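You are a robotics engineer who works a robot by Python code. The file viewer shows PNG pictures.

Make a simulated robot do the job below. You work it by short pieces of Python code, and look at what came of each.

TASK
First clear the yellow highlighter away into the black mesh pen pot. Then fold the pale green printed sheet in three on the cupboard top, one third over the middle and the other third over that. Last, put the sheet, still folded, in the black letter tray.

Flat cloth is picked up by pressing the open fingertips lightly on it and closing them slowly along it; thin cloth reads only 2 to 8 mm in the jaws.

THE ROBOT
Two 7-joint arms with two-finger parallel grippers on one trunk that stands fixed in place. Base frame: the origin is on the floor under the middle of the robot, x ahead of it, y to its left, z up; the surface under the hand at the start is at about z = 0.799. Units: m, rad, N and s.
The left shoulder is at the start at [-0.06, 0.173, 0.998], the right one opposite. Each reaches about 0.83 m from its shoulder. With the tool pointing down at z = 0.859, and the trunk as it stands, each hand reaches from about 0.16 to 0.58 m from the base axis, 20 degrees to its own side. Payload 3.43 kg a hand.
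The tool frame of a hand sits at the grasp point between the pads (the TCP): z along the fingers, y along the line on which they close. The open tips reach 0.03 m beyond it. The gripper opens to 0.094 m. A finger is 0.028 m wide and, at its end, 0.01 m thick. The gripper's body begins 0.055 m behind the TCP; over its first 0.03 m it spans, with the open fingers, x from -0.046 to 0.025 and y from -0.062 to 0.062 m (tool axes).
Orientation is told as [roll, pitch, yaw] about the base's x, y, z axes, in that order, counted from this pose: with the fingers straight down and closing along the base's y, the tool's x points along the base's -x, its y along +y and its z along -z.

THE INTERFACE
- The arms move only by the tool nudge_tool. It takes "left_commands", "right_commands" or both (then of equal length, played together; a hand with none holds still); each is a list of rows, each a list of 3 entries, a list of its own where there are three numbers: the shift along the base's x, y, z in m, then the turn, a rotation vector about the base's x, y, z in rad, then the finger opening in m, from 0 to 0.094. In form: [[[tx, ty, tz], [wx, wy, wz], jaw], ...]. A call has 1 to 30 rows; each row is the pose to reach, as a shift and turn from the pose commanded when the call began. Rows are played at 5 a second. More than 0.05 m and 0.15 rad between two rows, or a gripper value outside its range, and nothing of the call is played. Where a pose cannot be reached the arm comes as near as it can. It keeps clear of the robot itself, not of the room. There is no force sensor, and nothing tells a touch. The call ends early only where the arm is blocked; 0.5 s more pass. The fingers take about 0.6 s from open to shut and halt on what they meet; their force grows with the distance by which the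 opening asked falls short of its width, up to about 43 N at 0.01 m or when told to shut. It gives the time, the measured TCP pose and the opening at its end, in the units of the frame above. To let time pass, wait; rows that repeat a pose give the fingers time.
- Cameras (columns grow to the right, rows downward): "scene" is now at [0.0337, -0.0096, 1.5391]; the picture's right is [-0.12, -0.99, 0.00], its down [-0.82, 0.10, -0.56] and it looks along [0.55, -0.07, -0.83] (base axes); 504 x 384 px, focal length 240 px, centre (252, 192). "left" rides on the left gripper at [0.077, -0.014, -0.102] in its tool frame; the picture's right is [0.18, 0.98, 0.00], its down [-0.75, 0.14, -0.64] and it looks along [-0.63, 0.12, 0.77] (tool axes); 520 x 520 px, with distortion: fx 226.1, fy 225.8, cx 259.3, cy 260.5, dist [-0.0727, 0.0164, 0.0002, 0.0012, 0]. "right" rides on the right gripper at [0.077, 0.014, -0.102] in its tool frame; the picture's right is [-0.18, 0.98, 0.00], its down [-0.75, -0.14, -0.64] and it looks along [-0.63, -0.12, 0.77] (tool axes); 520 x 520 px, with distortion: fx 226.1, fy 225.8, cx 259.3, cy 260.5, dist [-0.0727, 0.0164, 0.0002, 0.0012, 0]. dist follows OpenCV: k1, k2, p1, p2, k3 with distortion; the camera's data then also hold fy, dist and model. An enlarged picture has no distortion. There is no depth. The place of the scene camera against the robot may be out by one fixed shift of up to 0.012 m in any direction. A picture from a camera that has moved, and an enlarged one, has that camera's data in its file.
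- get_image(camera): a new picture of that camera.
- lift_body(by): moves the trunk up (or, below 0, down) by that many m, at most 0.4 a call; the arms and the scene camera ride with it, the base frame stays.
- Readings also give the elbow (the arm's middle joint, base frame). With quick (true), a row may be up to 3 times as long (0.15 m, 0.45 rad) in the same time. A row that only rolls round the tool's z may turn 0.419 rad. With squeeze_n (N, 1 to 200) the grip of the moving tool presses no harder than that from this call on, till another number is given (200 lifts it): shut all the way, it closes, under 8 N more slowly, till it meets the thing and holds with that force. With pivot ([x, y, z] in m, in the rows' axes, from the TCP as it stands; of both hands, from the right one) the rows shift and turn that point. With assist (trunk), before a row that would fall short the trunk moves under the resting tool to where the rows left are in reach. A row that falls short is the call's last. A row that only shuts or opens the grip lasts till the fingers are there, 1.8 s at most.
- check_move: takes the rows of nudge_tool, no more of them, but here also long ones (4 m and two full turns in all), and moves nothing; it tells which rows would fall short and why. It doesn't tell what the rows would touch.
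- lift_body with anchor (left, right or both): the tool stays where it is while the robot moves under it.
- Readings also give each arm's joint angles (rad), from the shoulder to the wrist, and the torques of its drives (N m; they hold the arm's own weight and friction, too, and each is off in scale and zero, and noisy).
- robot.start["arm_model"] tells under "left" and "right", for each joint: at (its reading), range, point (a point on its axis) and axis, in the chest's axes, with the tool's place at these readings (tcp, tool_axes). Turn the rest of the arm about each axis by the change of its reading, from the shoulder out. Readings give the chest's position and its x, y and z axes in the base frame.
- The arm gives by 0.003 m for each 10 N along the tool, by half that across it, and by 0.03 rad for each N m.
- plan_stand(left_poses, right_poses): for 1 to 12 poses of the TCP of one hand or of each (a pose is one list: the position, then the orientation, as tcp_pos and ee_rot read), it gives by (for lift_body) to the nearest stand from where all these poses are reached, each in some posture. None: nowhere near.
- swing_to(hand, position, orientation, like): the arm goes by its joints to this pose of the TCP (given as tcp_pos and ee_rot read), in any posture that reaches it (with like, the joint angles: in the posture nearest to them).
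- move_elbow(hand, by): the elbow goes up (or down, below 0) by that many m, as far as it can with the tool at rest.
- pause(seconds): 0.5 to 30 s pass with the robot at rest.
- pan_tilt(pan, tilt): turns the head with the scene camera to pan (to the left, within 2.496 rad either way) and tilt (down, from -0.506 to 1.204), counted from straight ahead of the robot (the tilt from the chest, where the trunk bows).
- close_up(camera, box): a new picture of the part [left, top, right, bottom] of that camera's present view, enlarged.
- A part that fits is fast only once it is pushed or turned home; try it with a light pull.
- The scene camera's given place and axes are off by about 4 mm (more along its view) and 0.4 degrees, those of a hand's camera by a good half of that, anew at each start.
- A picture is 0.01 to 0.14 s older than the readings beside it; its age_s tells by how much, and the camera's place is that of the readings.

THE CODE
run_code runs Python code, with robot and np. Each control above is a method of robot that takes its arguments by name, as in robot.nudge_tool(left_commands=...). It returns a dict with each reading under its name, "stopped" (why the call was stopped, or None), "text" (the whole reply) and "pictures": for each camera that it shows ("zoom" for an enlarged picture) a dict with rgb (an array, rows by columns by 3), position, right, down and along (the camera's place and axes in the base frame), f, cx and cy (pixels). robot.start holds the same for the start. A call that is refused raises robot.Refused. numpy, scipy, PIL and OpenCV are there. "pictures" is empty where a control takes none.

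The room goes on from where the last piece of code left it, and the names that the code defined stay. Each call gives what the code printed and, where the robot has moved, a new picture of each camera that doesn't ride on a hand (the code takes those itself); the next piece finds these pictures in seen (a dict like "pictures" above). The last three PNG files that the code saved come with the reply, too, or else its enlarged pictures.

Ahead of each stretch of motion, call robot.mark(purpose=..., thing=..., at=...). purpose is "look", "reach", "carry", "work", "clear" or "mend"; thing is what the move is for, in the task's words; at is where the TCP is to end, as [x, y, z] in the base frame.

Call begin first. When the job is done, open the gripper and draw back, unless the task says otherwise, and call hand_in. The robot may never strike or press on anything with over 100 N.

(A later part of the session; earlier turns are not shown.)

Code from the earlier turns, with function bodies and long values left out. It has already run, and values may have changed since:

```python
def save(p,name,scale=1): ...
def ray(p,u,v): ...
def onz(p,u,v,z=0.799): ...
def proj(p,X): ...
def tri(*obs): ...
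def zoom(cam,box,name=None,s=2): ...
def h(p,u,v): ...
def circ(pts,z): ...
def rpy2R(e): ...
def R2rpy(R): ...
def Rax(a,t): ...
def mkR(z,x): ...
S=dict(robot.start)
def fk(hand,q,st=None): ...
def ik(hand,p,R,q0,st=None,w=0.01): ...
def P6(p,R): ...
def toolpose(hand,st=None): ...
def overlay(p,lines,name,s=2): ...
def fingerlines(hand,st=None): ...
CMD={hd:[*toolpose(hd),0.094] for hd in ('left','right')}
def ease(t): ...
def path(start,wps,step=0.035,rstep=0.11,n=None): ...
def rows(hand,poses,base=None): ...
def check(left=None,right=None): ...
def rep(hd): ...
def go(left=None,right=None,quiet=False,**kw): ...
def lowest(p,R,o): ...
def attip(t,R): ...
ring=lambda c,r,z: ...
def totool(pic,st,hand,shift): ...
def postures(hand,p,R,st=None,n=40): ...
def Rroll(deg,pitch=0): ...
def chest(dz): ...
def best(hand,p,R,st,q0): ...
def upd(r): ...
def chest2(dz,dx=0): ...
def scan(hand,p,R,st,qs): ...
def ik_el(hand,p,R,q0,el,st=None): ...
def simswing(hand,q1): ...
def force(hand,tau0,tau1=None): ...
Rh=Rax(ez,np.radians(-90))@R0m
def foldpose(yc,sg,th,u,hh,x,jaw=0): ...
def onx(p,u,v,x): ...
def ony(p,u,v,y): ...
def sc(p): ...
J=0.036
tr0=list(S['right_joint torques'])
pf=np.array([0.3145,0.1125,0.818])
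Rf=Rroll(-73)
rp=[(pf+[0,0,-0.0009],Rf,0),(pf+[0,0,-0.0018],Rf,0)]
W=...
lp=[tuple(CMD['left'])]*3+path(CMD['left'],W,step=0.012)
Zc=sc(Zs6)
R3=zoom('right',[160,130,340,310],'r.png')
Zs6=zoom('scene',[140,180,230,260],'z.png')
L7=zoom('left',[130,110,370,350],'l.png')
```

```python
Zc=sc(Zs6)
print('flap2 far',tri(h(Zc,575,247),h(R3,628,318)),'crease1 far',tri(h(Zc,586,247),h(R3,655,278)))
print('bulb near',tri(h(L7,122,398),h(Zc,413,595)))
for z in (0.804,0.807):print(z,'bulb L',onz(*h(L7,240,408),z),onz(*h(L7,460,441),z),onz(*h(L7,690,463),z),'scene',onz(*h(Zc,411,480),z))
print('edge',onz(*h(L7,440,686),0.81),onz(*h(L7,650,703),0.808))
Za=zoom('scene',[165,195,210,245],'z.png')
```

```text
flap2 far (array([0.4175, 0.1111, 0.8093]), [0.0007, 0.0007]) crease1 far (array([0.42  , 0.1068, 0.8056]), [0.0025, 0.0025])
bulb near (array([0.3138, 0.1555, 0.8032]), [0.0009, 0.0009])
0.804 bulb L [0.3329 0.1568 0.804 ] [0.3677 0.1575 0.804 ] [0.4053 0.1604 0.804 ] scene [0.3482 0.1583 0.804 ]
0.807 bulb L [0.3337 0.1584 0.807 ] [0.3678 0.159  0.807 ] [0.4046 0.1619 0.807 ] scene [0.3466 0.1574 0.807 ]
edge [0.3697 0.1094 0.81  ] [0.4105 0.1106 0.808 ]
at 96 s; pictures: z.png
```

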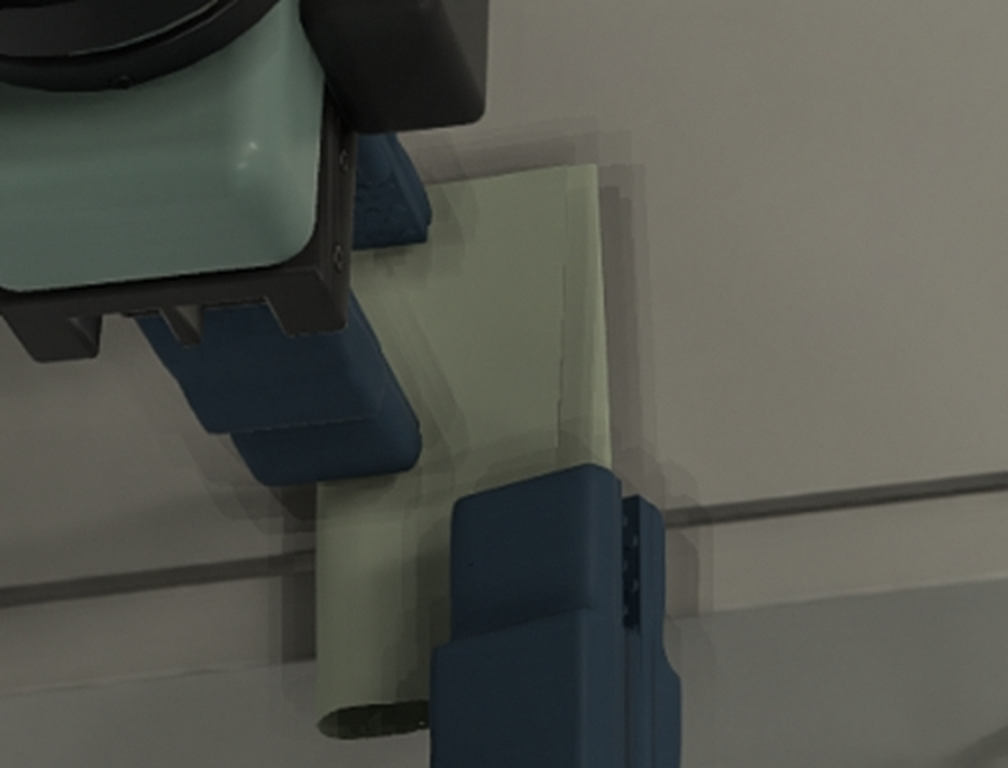

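```python
t0=list(S['left_joint torques'])
p0,Rq,_=CMD['right']
st=[np.array([0.3145,0.1115,0.8225]),Rq,0.013]
W=[(np.array([0.308,0.096,0.824]),Rroll(-80),0.015),(np.array([0.273,0.098,0.82]),Rroll(-88),0.025),(np.array([0.270,0.125,0.806]),Rroll(-90),0.036)]
rp=[(np.array([0.3145,0.112,0.8195]),Rq,0.009)]+[tuple(st)]*5+path(st,W,step=0.007)
lp=[tuple(CMD['left'])]*2+path(CMD['left'],[(np.array([0.3855,0.152,0.827]),Rh,J)],n=5)
print(len(rp),check(left=lp+[lp[-1]]*(len(rp)-len(lp)),right=rp))
go(left=lp,right=rp);print(force('left',t0))
R3=zoom('right',[160,130,340,310],'r.png')
Zs6=zoom('scene',[150,190,220,255],'z.png')
L7=zoom('left',[130,110,370,350],'l.png')
```

```text
21 every row is in reach
NOTE None ["left joints allow a turn about the tool's z of: [1.92, -4.712]", "right joints allow a turn about the tool's z of: [1.92, -3.491]"]
t 100.9 chest [-0.1104, 0.0009, 0.8764]
left tcp [0.3865 0.1512 0.8315] err mm [ 1.  -0.8  4.5] rot err [ 0.002   0.001  -0.0022] open 0.0359 
   q [-0.363, 0.347, -0.147, 1.541, -0.365, 1.154, -1.25] tau [-2.09, -8.02, 1.9, -3.06, 0.15, -0.23, -0.02]
right tcp [0.2698 0.1239 0.8053] err mm [-0.2 -1.1 -0.7] rot err [-0.005  -0.0042  0.0062] open 0.0358 
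   q [-1.051, 0.932, -0.005, 2.238, -2.166, 1.773, 1.236] tau [-4.6, -11.41, 1.89, -1.65, -0.34, 1.24, 0.11]
[-0.1925  1.0581  7.8499]
at 101 s; pictures: scene, r.png, z.png, l.png
```

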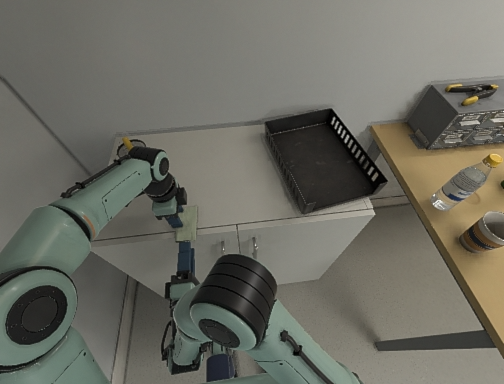

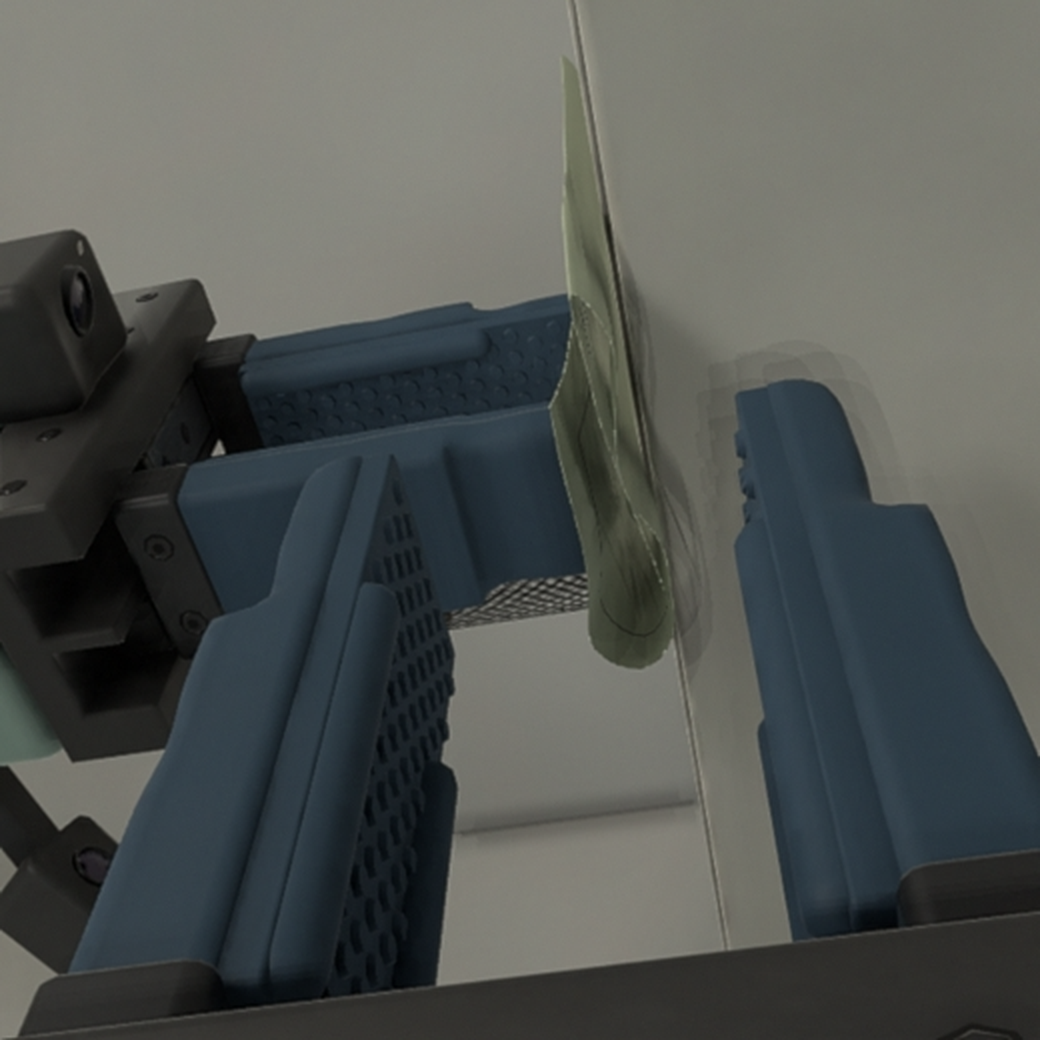

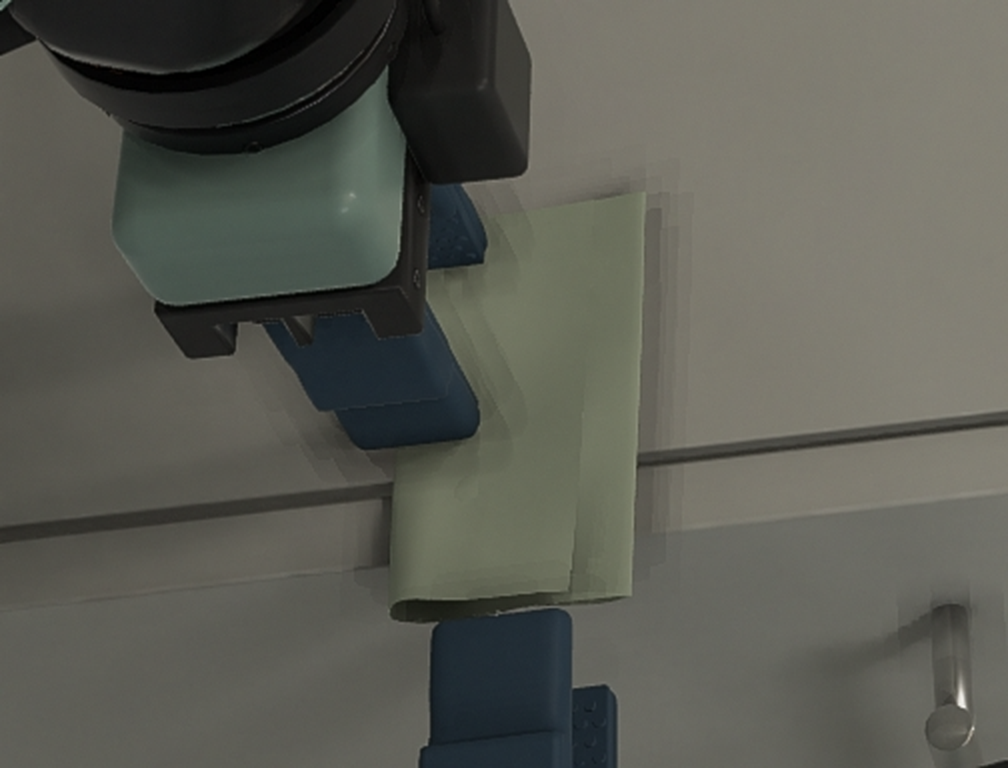

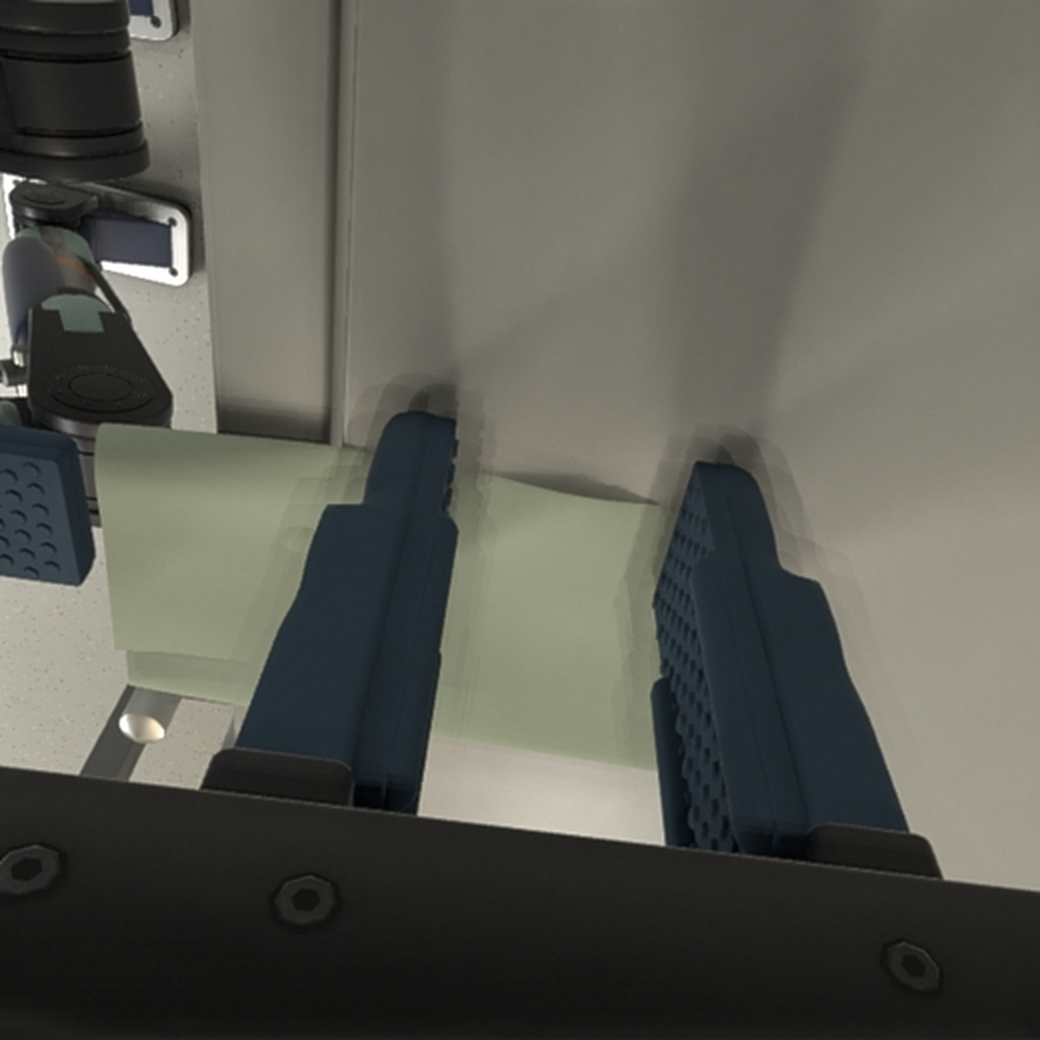

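```python
Zc=sc(Zs6)
print('crease2',[onz(*h(L7,*q),0.802) for q in ((100,424),(216,433),(345,447),(470,470),(580,496),(660,504))])
print('crease1',[onz(*h(L7,*q),0.803) for q in ((128,685),(235,705),(440,736),(655,769))])
print('flap2 near corner',tri(h(Zc,568,591),h(R3,551,406)),'crease1 near',tri(h(Zc,632,596),h(R3,577,298)),'crease1 far',tri(h(Zc,646,192),h(R3,564,56)))
print('bulb',[onx(*h(R3,*q),0.3145) for q in ((590,630),(635,668),(670,620),(650,530))])
Ra_=zoom('right',[235,165,305,255],'r.png')
La=zoom('left',[200,190,320,310],'l.png')
```

```text
crease2 [array([0.3146, 0.1541, 0.802 ]), array([0.3316, 0.1558, 0.802 ]), array([0.3509, 0.157 , 0.802 ]), array([0.3701, 0.1566, 0.802 ]), array([0.3878, 0.1551, 0.802 ]), array([0.4007, 0.156 , 0.802 ])]
crease1 [array([0.3132, 0.1015, 0.803 ]), array([0.3325, 0.0999, 0.803 ]), array([0.3712, 0.0987, 0.803 ]), array([0.4145, 0.0973, 0.803 ])]
flap2 near corner (array([0.3126, 0.1137, 0.8076]), [0.0021, 0.0021]) crease1 near (array([0.3119, 0.1006, 0.802 ]), [0.0018, 0.0018]) crease1 far (array([0.4173, 0.0968, 0.8038]), [0.0026, 0.0026])
bulb [array([0.3145, 0.1463, 0.8088]), array([0.3145, 0.1541, 0.8036]), array([0.3145, 0.1467, 0.7974]), array([0.3145, 0.1319, 0.7981])]
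at 101 s; pictures: r.png, l.png
```

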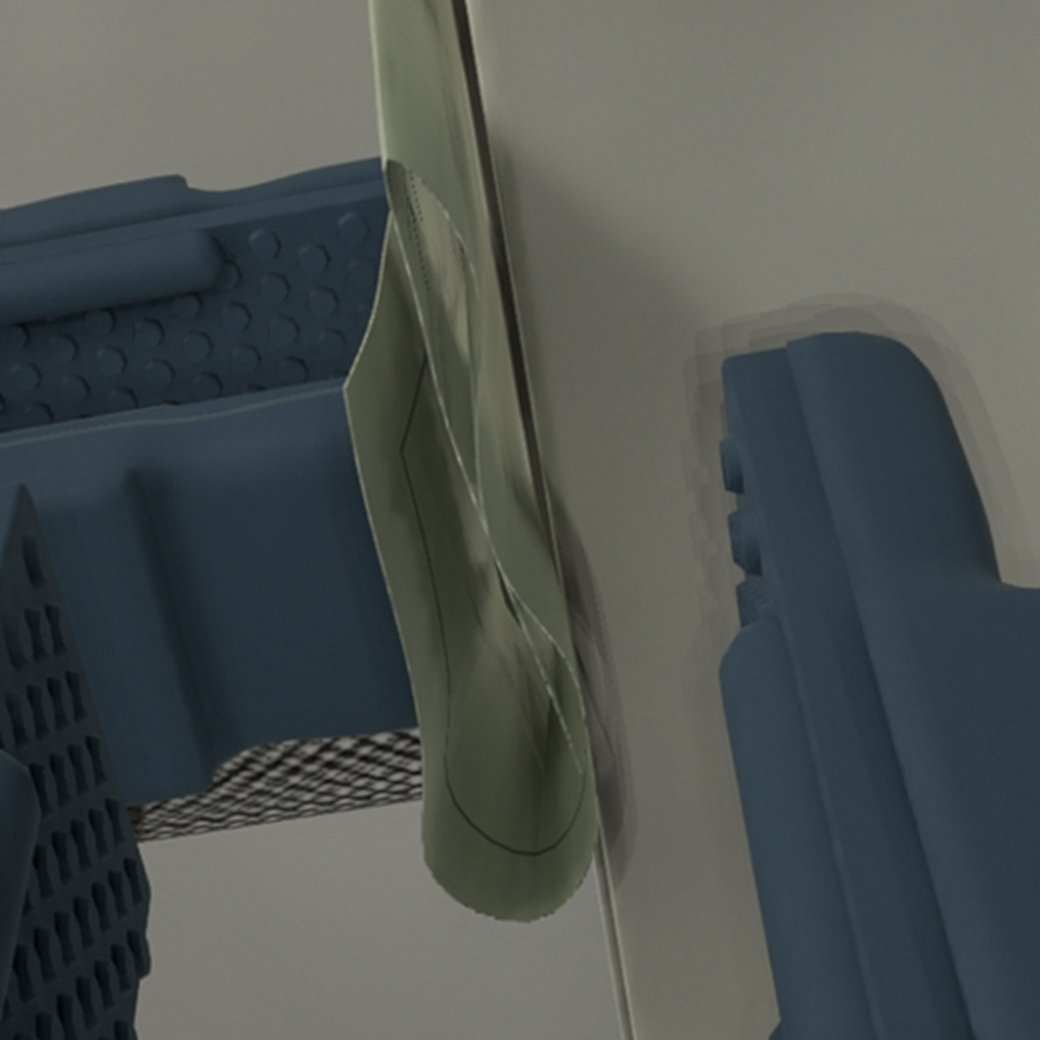

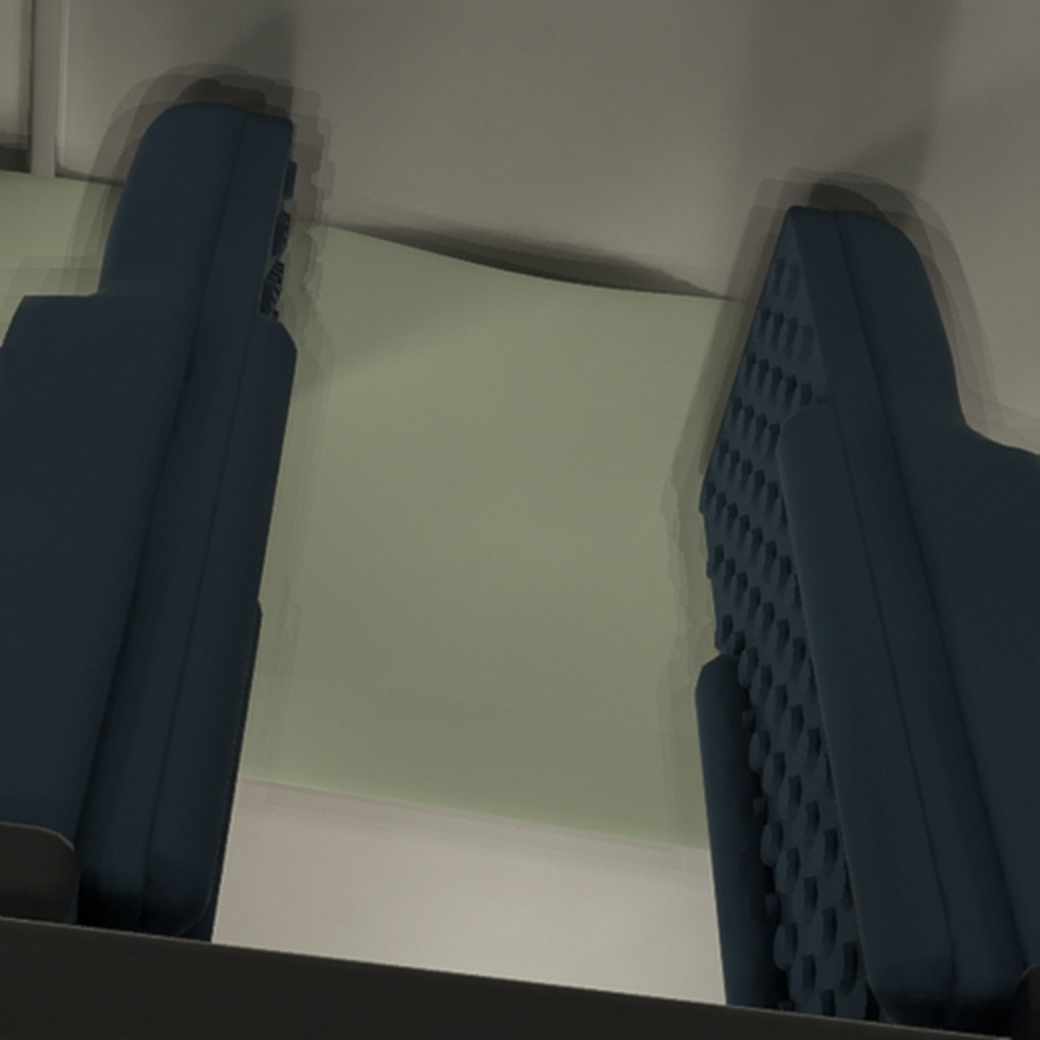

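```python
Rr=Rroll(-90)
pp=np.array([0.2958,0.148,0.802])
robot.mark(purpose='work',thing='pale green printed sheet',at=[float(v) for v in pp])
rp=path(CMD['right'],[(np.array([0.28,0.146,0.8045]),Rr,0.032),(pp+[0,0,0.0015],Rr,0.026)],step=0.008)
rp+=[(pp+[0,0,0.001],Rr,0.016),(pp+[0,0,0.0005],Rr,0.009),(pp,Rr,0.004),(pp,Rr,0.0),(pp,Rr,0.0),(pp,Rr,0.0)]
go(right=rp,squeeze_n=15)
R3=zoom('right',[180,120,340,280],'r.png')
Zs6=zoom('scene',[150,190,220,255],'z.png')
L7=zoom('left',[130,110,370,350],'l.png')
```

```text
NOTE None ["right joints allow a turn about the tool's z of: [2.094, -3.665]"]
t 105.0 chest [-0.1104, 0.001, 0.8764]
right tcp [0.2959 0.1469 0.8021] err mm [ 0.1 -1.1  0.1] rot err [-0.002   0.0008  0.0032] open 0.0016 
   q [-1.033, 0.967, -0.023, 2.108, -2.199, 1.705, 1.168] tau [-5.28, -12.98, 2.03, -2.1, -0.38, 1.09, 0.04]
at 105 s; pictures: scene, r.png, z.png, l.png
```

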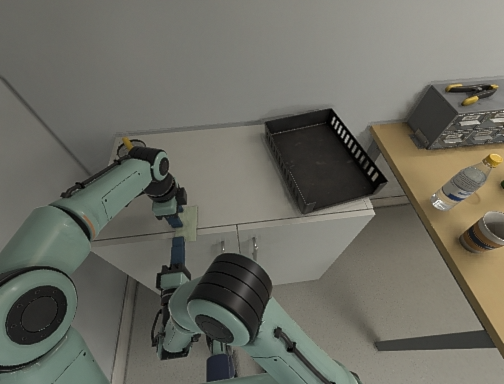

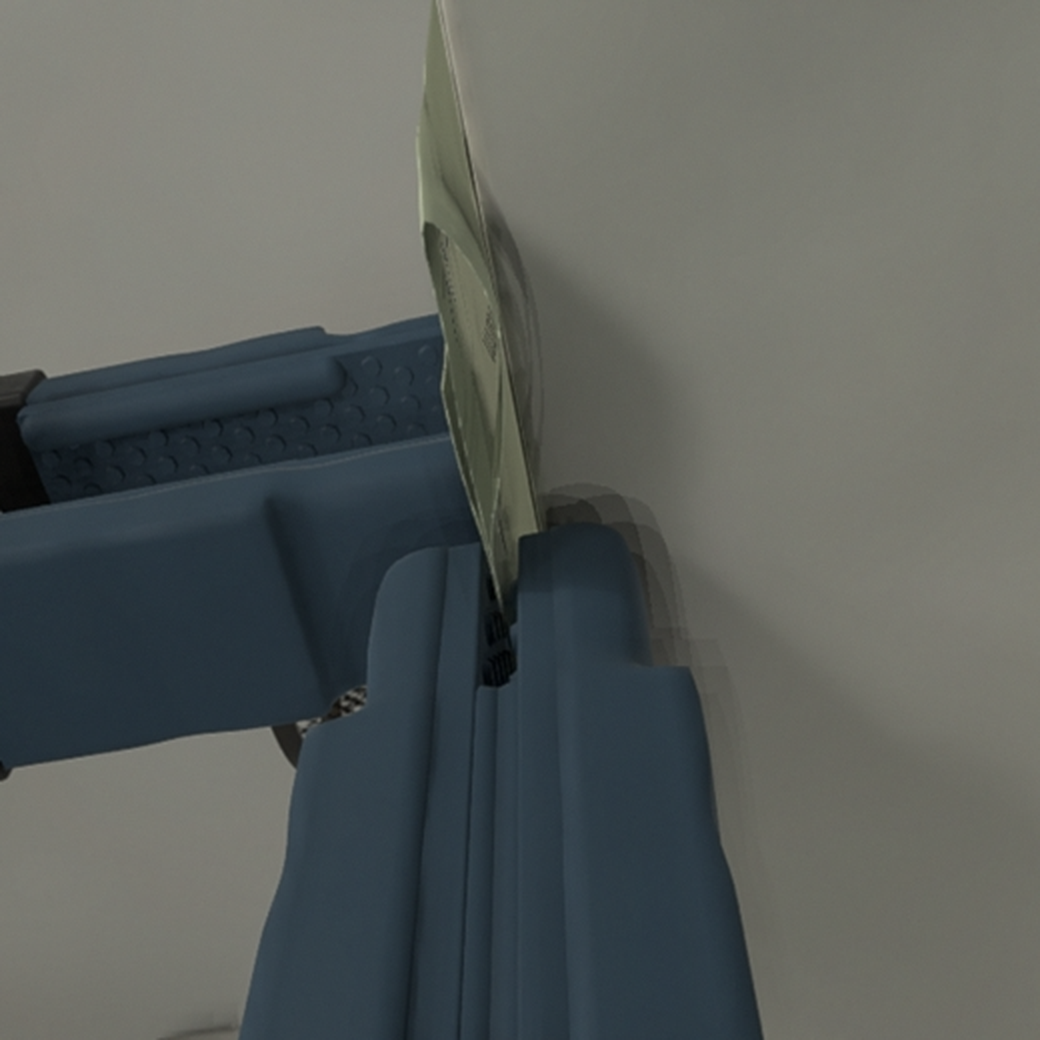

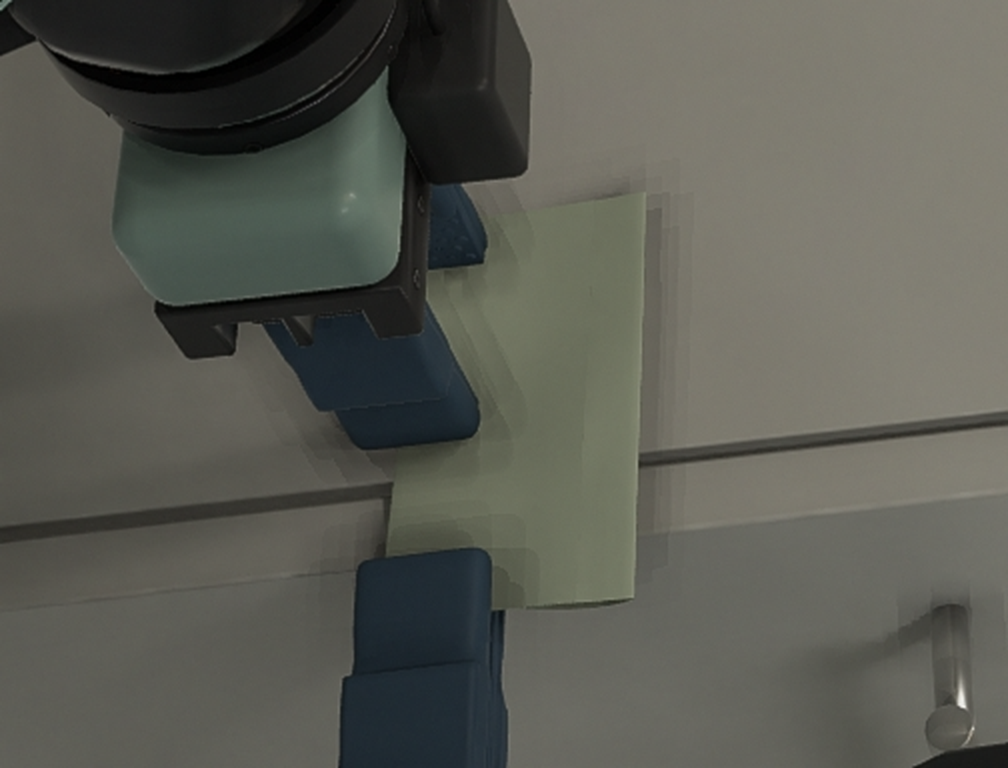

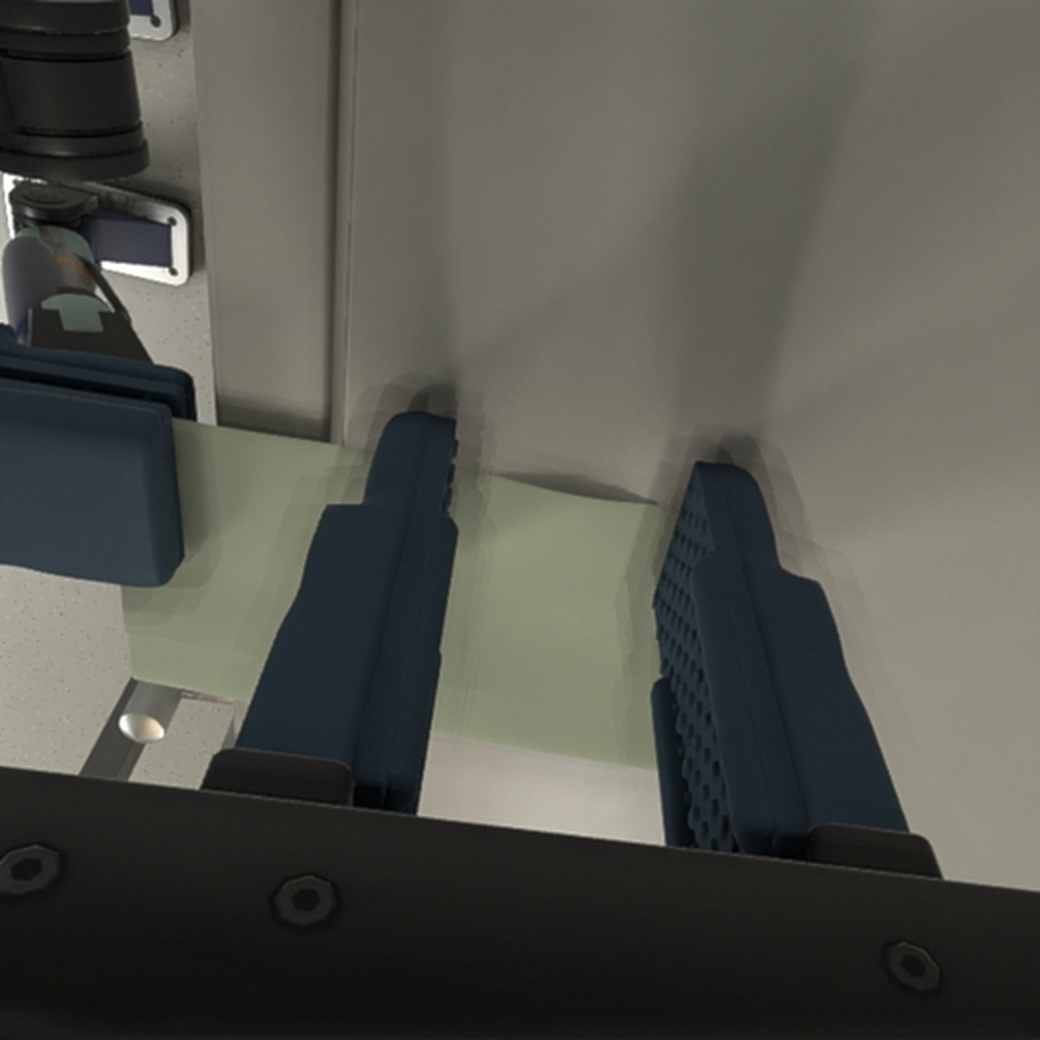

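```python
robot.mark(purpose='work',thing='pale green printed sheet',at=[0.386,0.15,0.828])
go(left=path(CMD['left'],[(np.array([0.3855,0.152,0.842]),Rh,J),(np.array([0.3855,0.151,0.856]),Rh,0.004)],step=0.006))
R3=zoom('right',[180,100,340,260],'r.png')
Zs6=zoom('scene',[150,190,220,255],'z.png')
L7=zoom('left',[130,110,370,350],'l.png')
```

```text
NOTE None ["left joints allow a turn about the tool's z of: [1.92, -4.712]"]
t 107.0 chest [-0.1101, 0.001, 0.8764]
left tcp [0.3857 0.1503 0.856 ] err mm [ 0.2 -0.7  0. ] rot err [ 0.002   0.001  -0.0022] open 0.0114 
   q [-0.38, 0.326, -0.138, 1.497, -0.365, 1.225, -1.25] tau [-2.97, -11.56, 2.57, -5.53, 0.07, -0.06, -0.05]
at 107 s; pictures: scene, r.png, z.png, l.png
```

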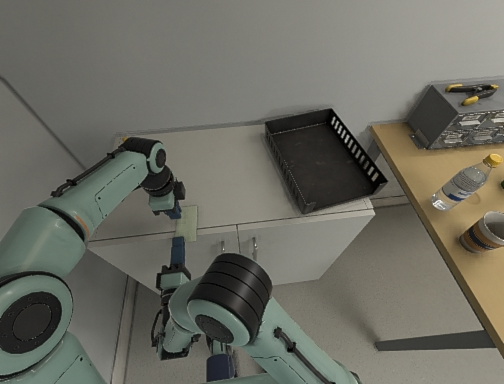

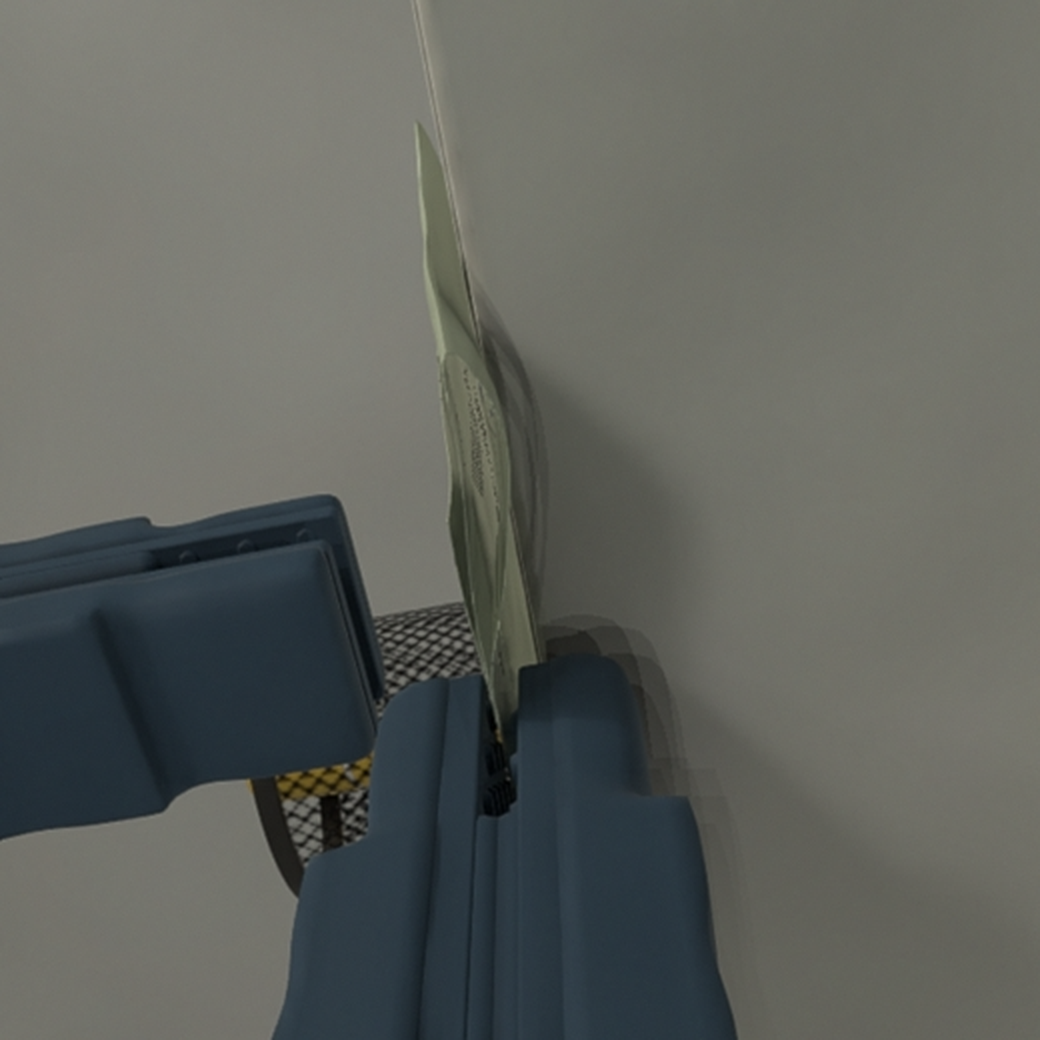

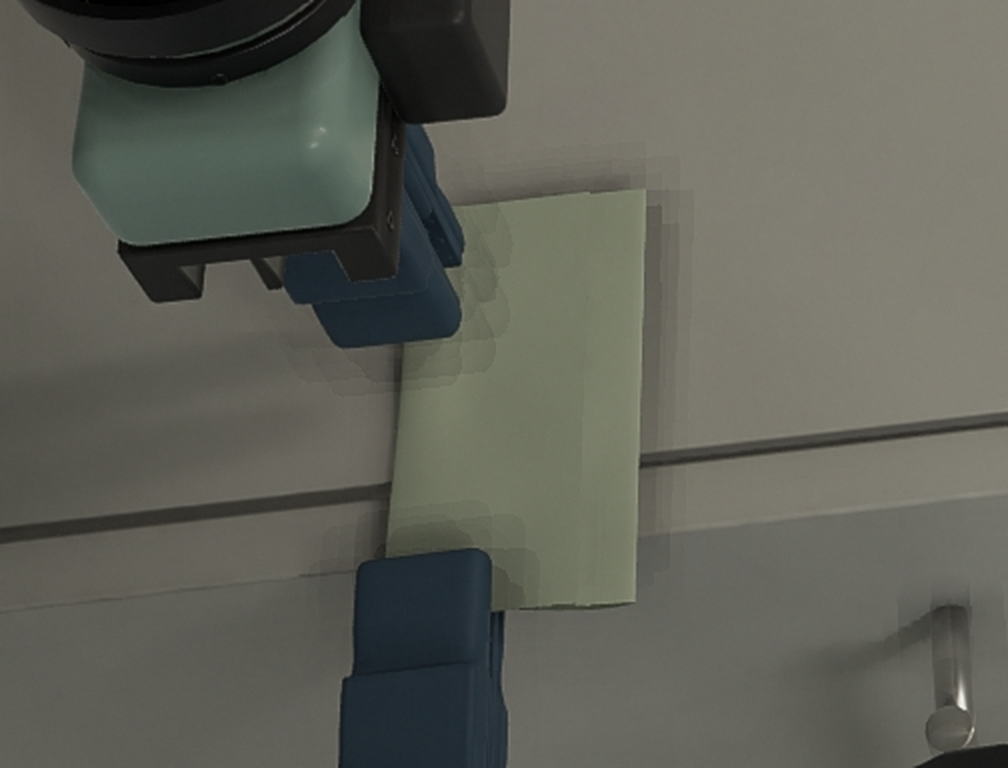

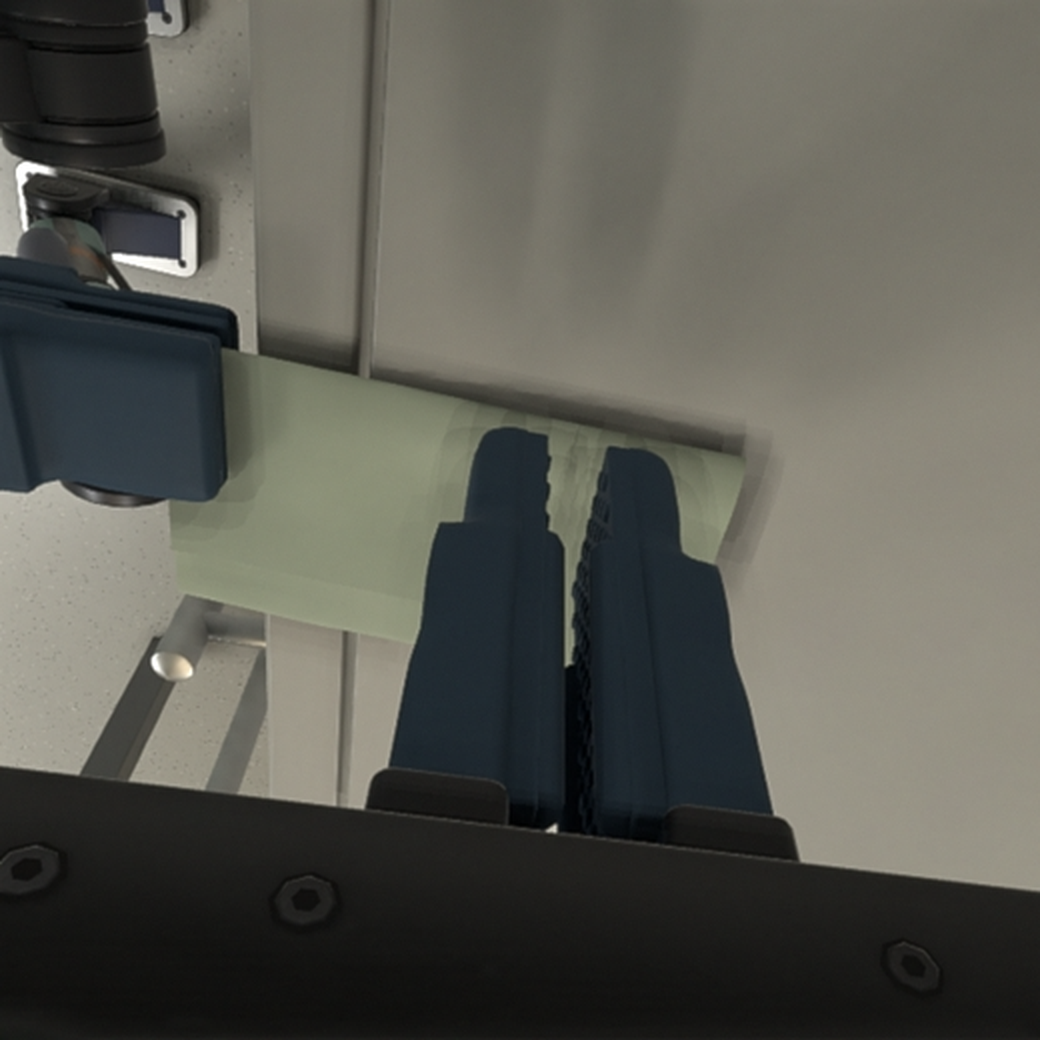

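```python
Jc=0.004
a=np.array([0.385,0.151,0.827]);b=np.array([0.385,0.108,0.827])
p1=path(CMD['left'],[(a+[0,0,0.012],Rh,Jc),(a,Rh,Jc)],step=0.007)+[(a,Rh,Jc)]*2
p2=path([a,Rh,Jc],[(a+[0,-0.001,0.018],Rh,Jc),((a+b)/2+[0,0,0.026],Rh,Jc),(b+[0,0.001,0.018],Rh,Jc),(b,Rh,Jc)],step=0.009)+[(b,Rh,Jc)]*2
print(len(p1),len(p2))
t0=list(S['left_joint torques'])
go(left=p1+p2);print(force('left',t0));rep('right')
R3=zoom('right',[180,100,340,260],'r.png')
Zs6=zoom('scene',[150,190,220,255],'z.png')
L7=zoom('left',[130,90,370,330],'l.png')
```

```text
8 14
NOTE None ["left joints allow a turn about the tool's z of: [1.92, -4.538]"]
t 111.6 chest [-0.1104, 0.0009, 0.8764]
left tcp [0.3856 0.1081 0.8306] err mm [0.6 0.1 3.6] rot err [-0.001  -0.005  -0.0012] open 0.0041 
   q [-0.426, 0.389, -0.113, 1.529, -0.384, 1.159, -1.143] tau [-2.45, -8.02, 1.8, -3.62, 0.06, -0.22, -0.01]
[-0.6434  1.1251  7.9377]
right tcp [0.2959 0.1468 0.8021] err mm [ 0.1 -1.2  0.1] rot err [-0.002   0.0008  0.0032] open 0.0016 
   q [-1.033, 0.967, -0.023, 2.108, -2.199, 1.705, 1.169] tau [-5.4, -12.27, 2.07, -2.3, -0.42, 1.1, 0.07]
at 112 s; pictures: scene, r.png, z.png, l.png
```

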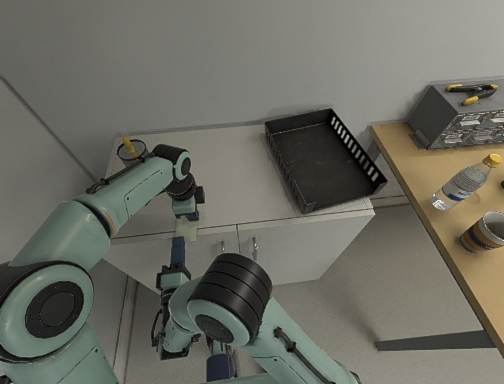

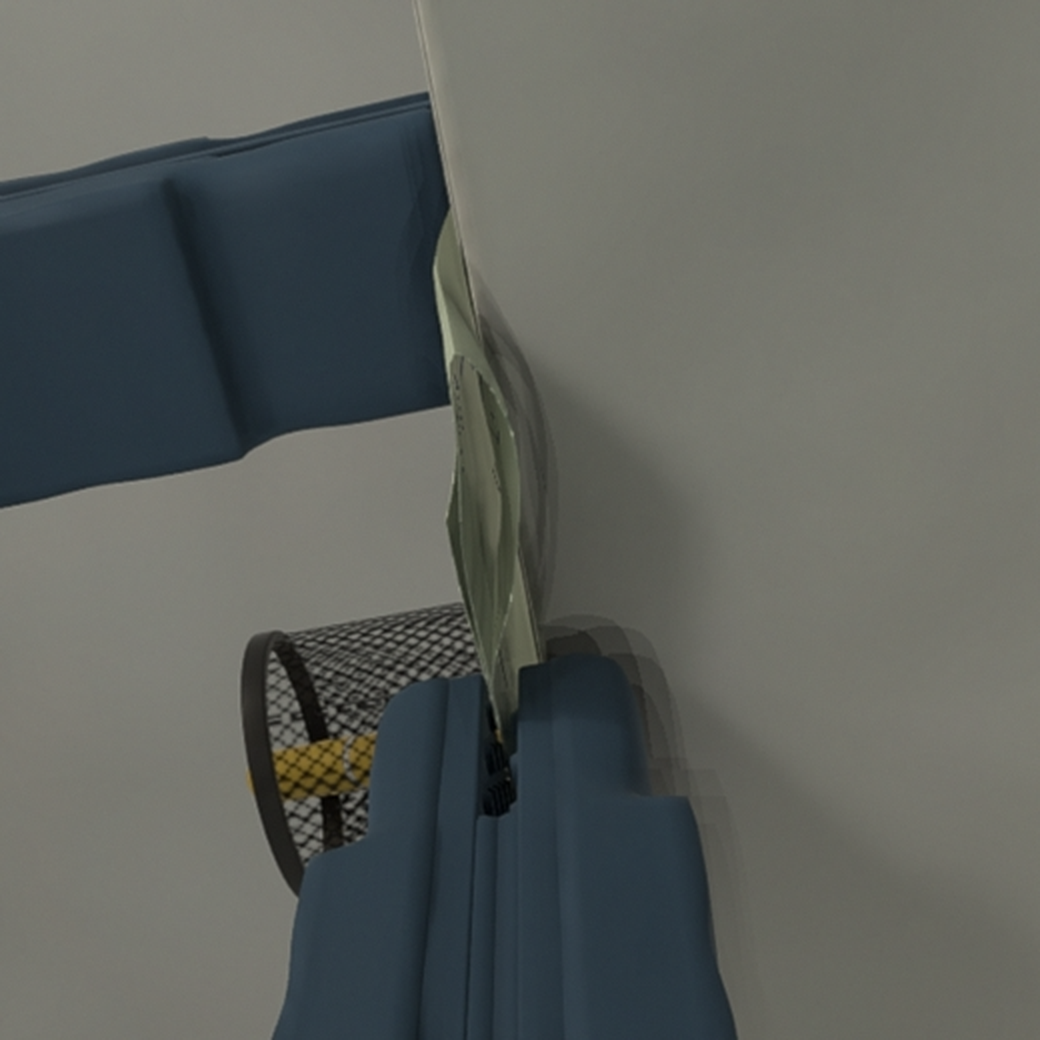

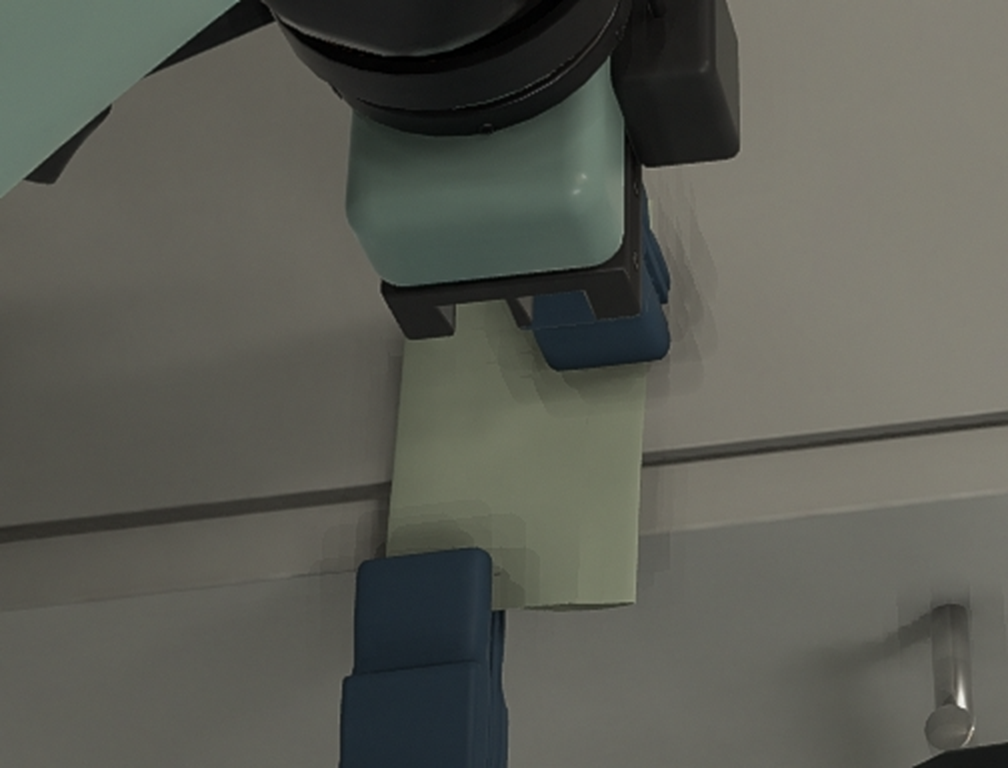

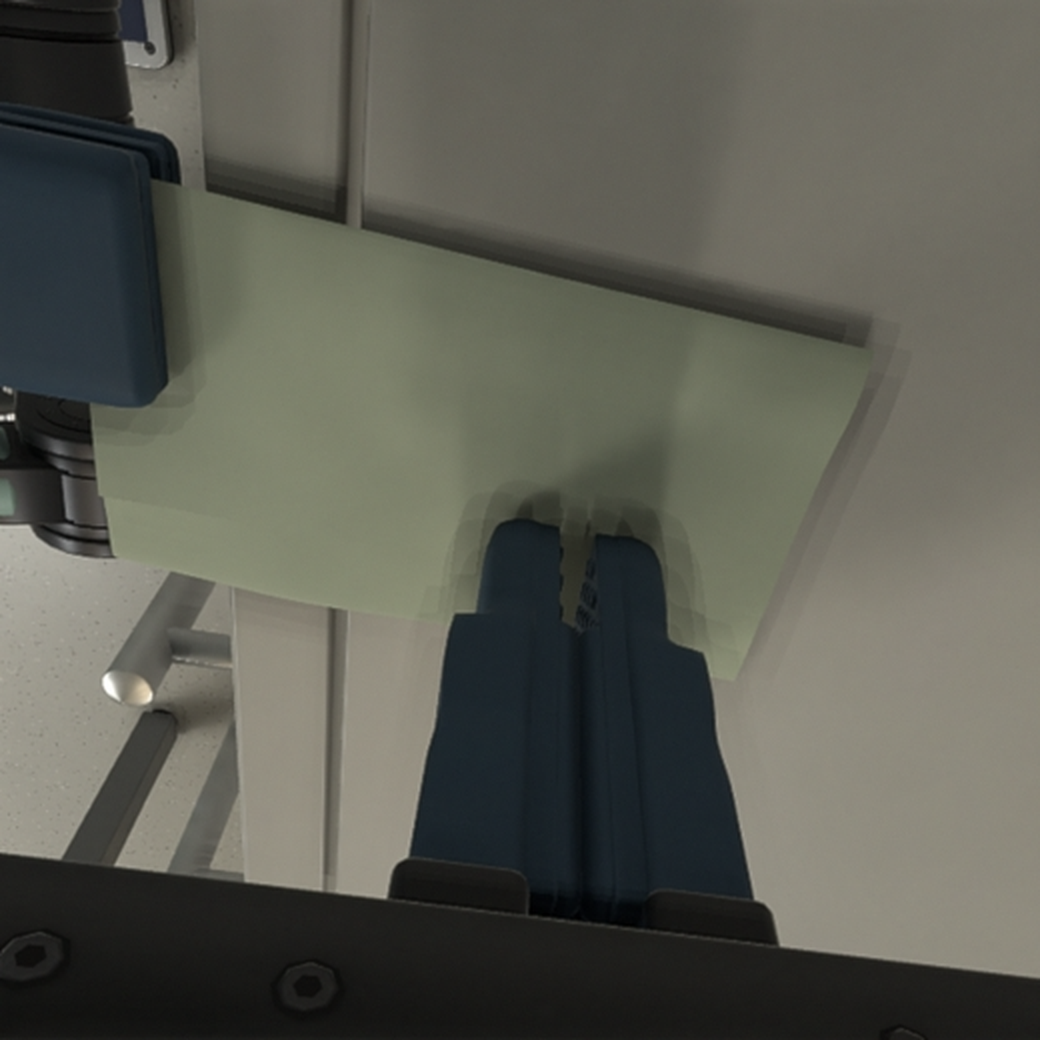

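```python
pl=np.array([0.36,0.22,0.99])
robot.mark(purpose='clear',thing='pale green printed sheet',at=[float(v) for v in pl])
rp=[(np.array([0.2958,0.148,0.804]),Rr,0.018),(np.array([0.2955,0.147,0.807]),Rr,0.04)]
rp+=path(rp[-1],[(np.array([0.2955,0.113,0.807]),Rr,0.042)],step=0.01)
lp=[tuple(CMD['left'])]*3+path(CMD['left'],[(np.array([0.385,0.11,0.875]),Rh,0.004),(pl,Rh,0.06)],step=0.025)
print(len(lp),len(rp),check(left=lp,right=rp+[rp[-1]]*(len(lp)-len(rp))))
go(left=lp,right=rp)
R3=zoom('right',[180,140,340,300],'r.png')
Zs6=zoom('scene',[150,190,220,255],'z.png')
L7=robot.get_image(camera='left')['pictures']['left'];save(L7,'l.png',2)
```

```text
14 7 every row is in reach
NOTE None ["left joints allow a turn about the tool's z of: [1.571, -4.538]", "right joints allow a turn about the tool's z of: [2.094, -3.491]"]
t 115.2 chest [-0.1101, 0.001, 0.8764]
left tcp [0.3591 0.2204 0.9897] err mm [-0.9  0.4 -0.3] rot err [ 0.001  -0.001  -0.0042] open 0.0602 
   q [-0.356, 0.173, -0.122, 1.227, -0.365, 1.616, -1.415] tau [-2.03, -9.82, 2.49, -5.85, 0.08, -0.01, -0.07]
right tcp [0.2955 0.1126 0.8076] err mm [ 0.  -0.4  0.6] rot err [-0.002   0.0008  0.0052] open 0.0418 
   q [-1.009, 0.899, -0.047, 2.232, -2.234, 1.723, 1.225] tau [-4.87, -11.89, 1.82, -2.12, -0.37, 1.15, 0.1]
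at 115 s; pictures: scene, r.png, z.png, l.png
```

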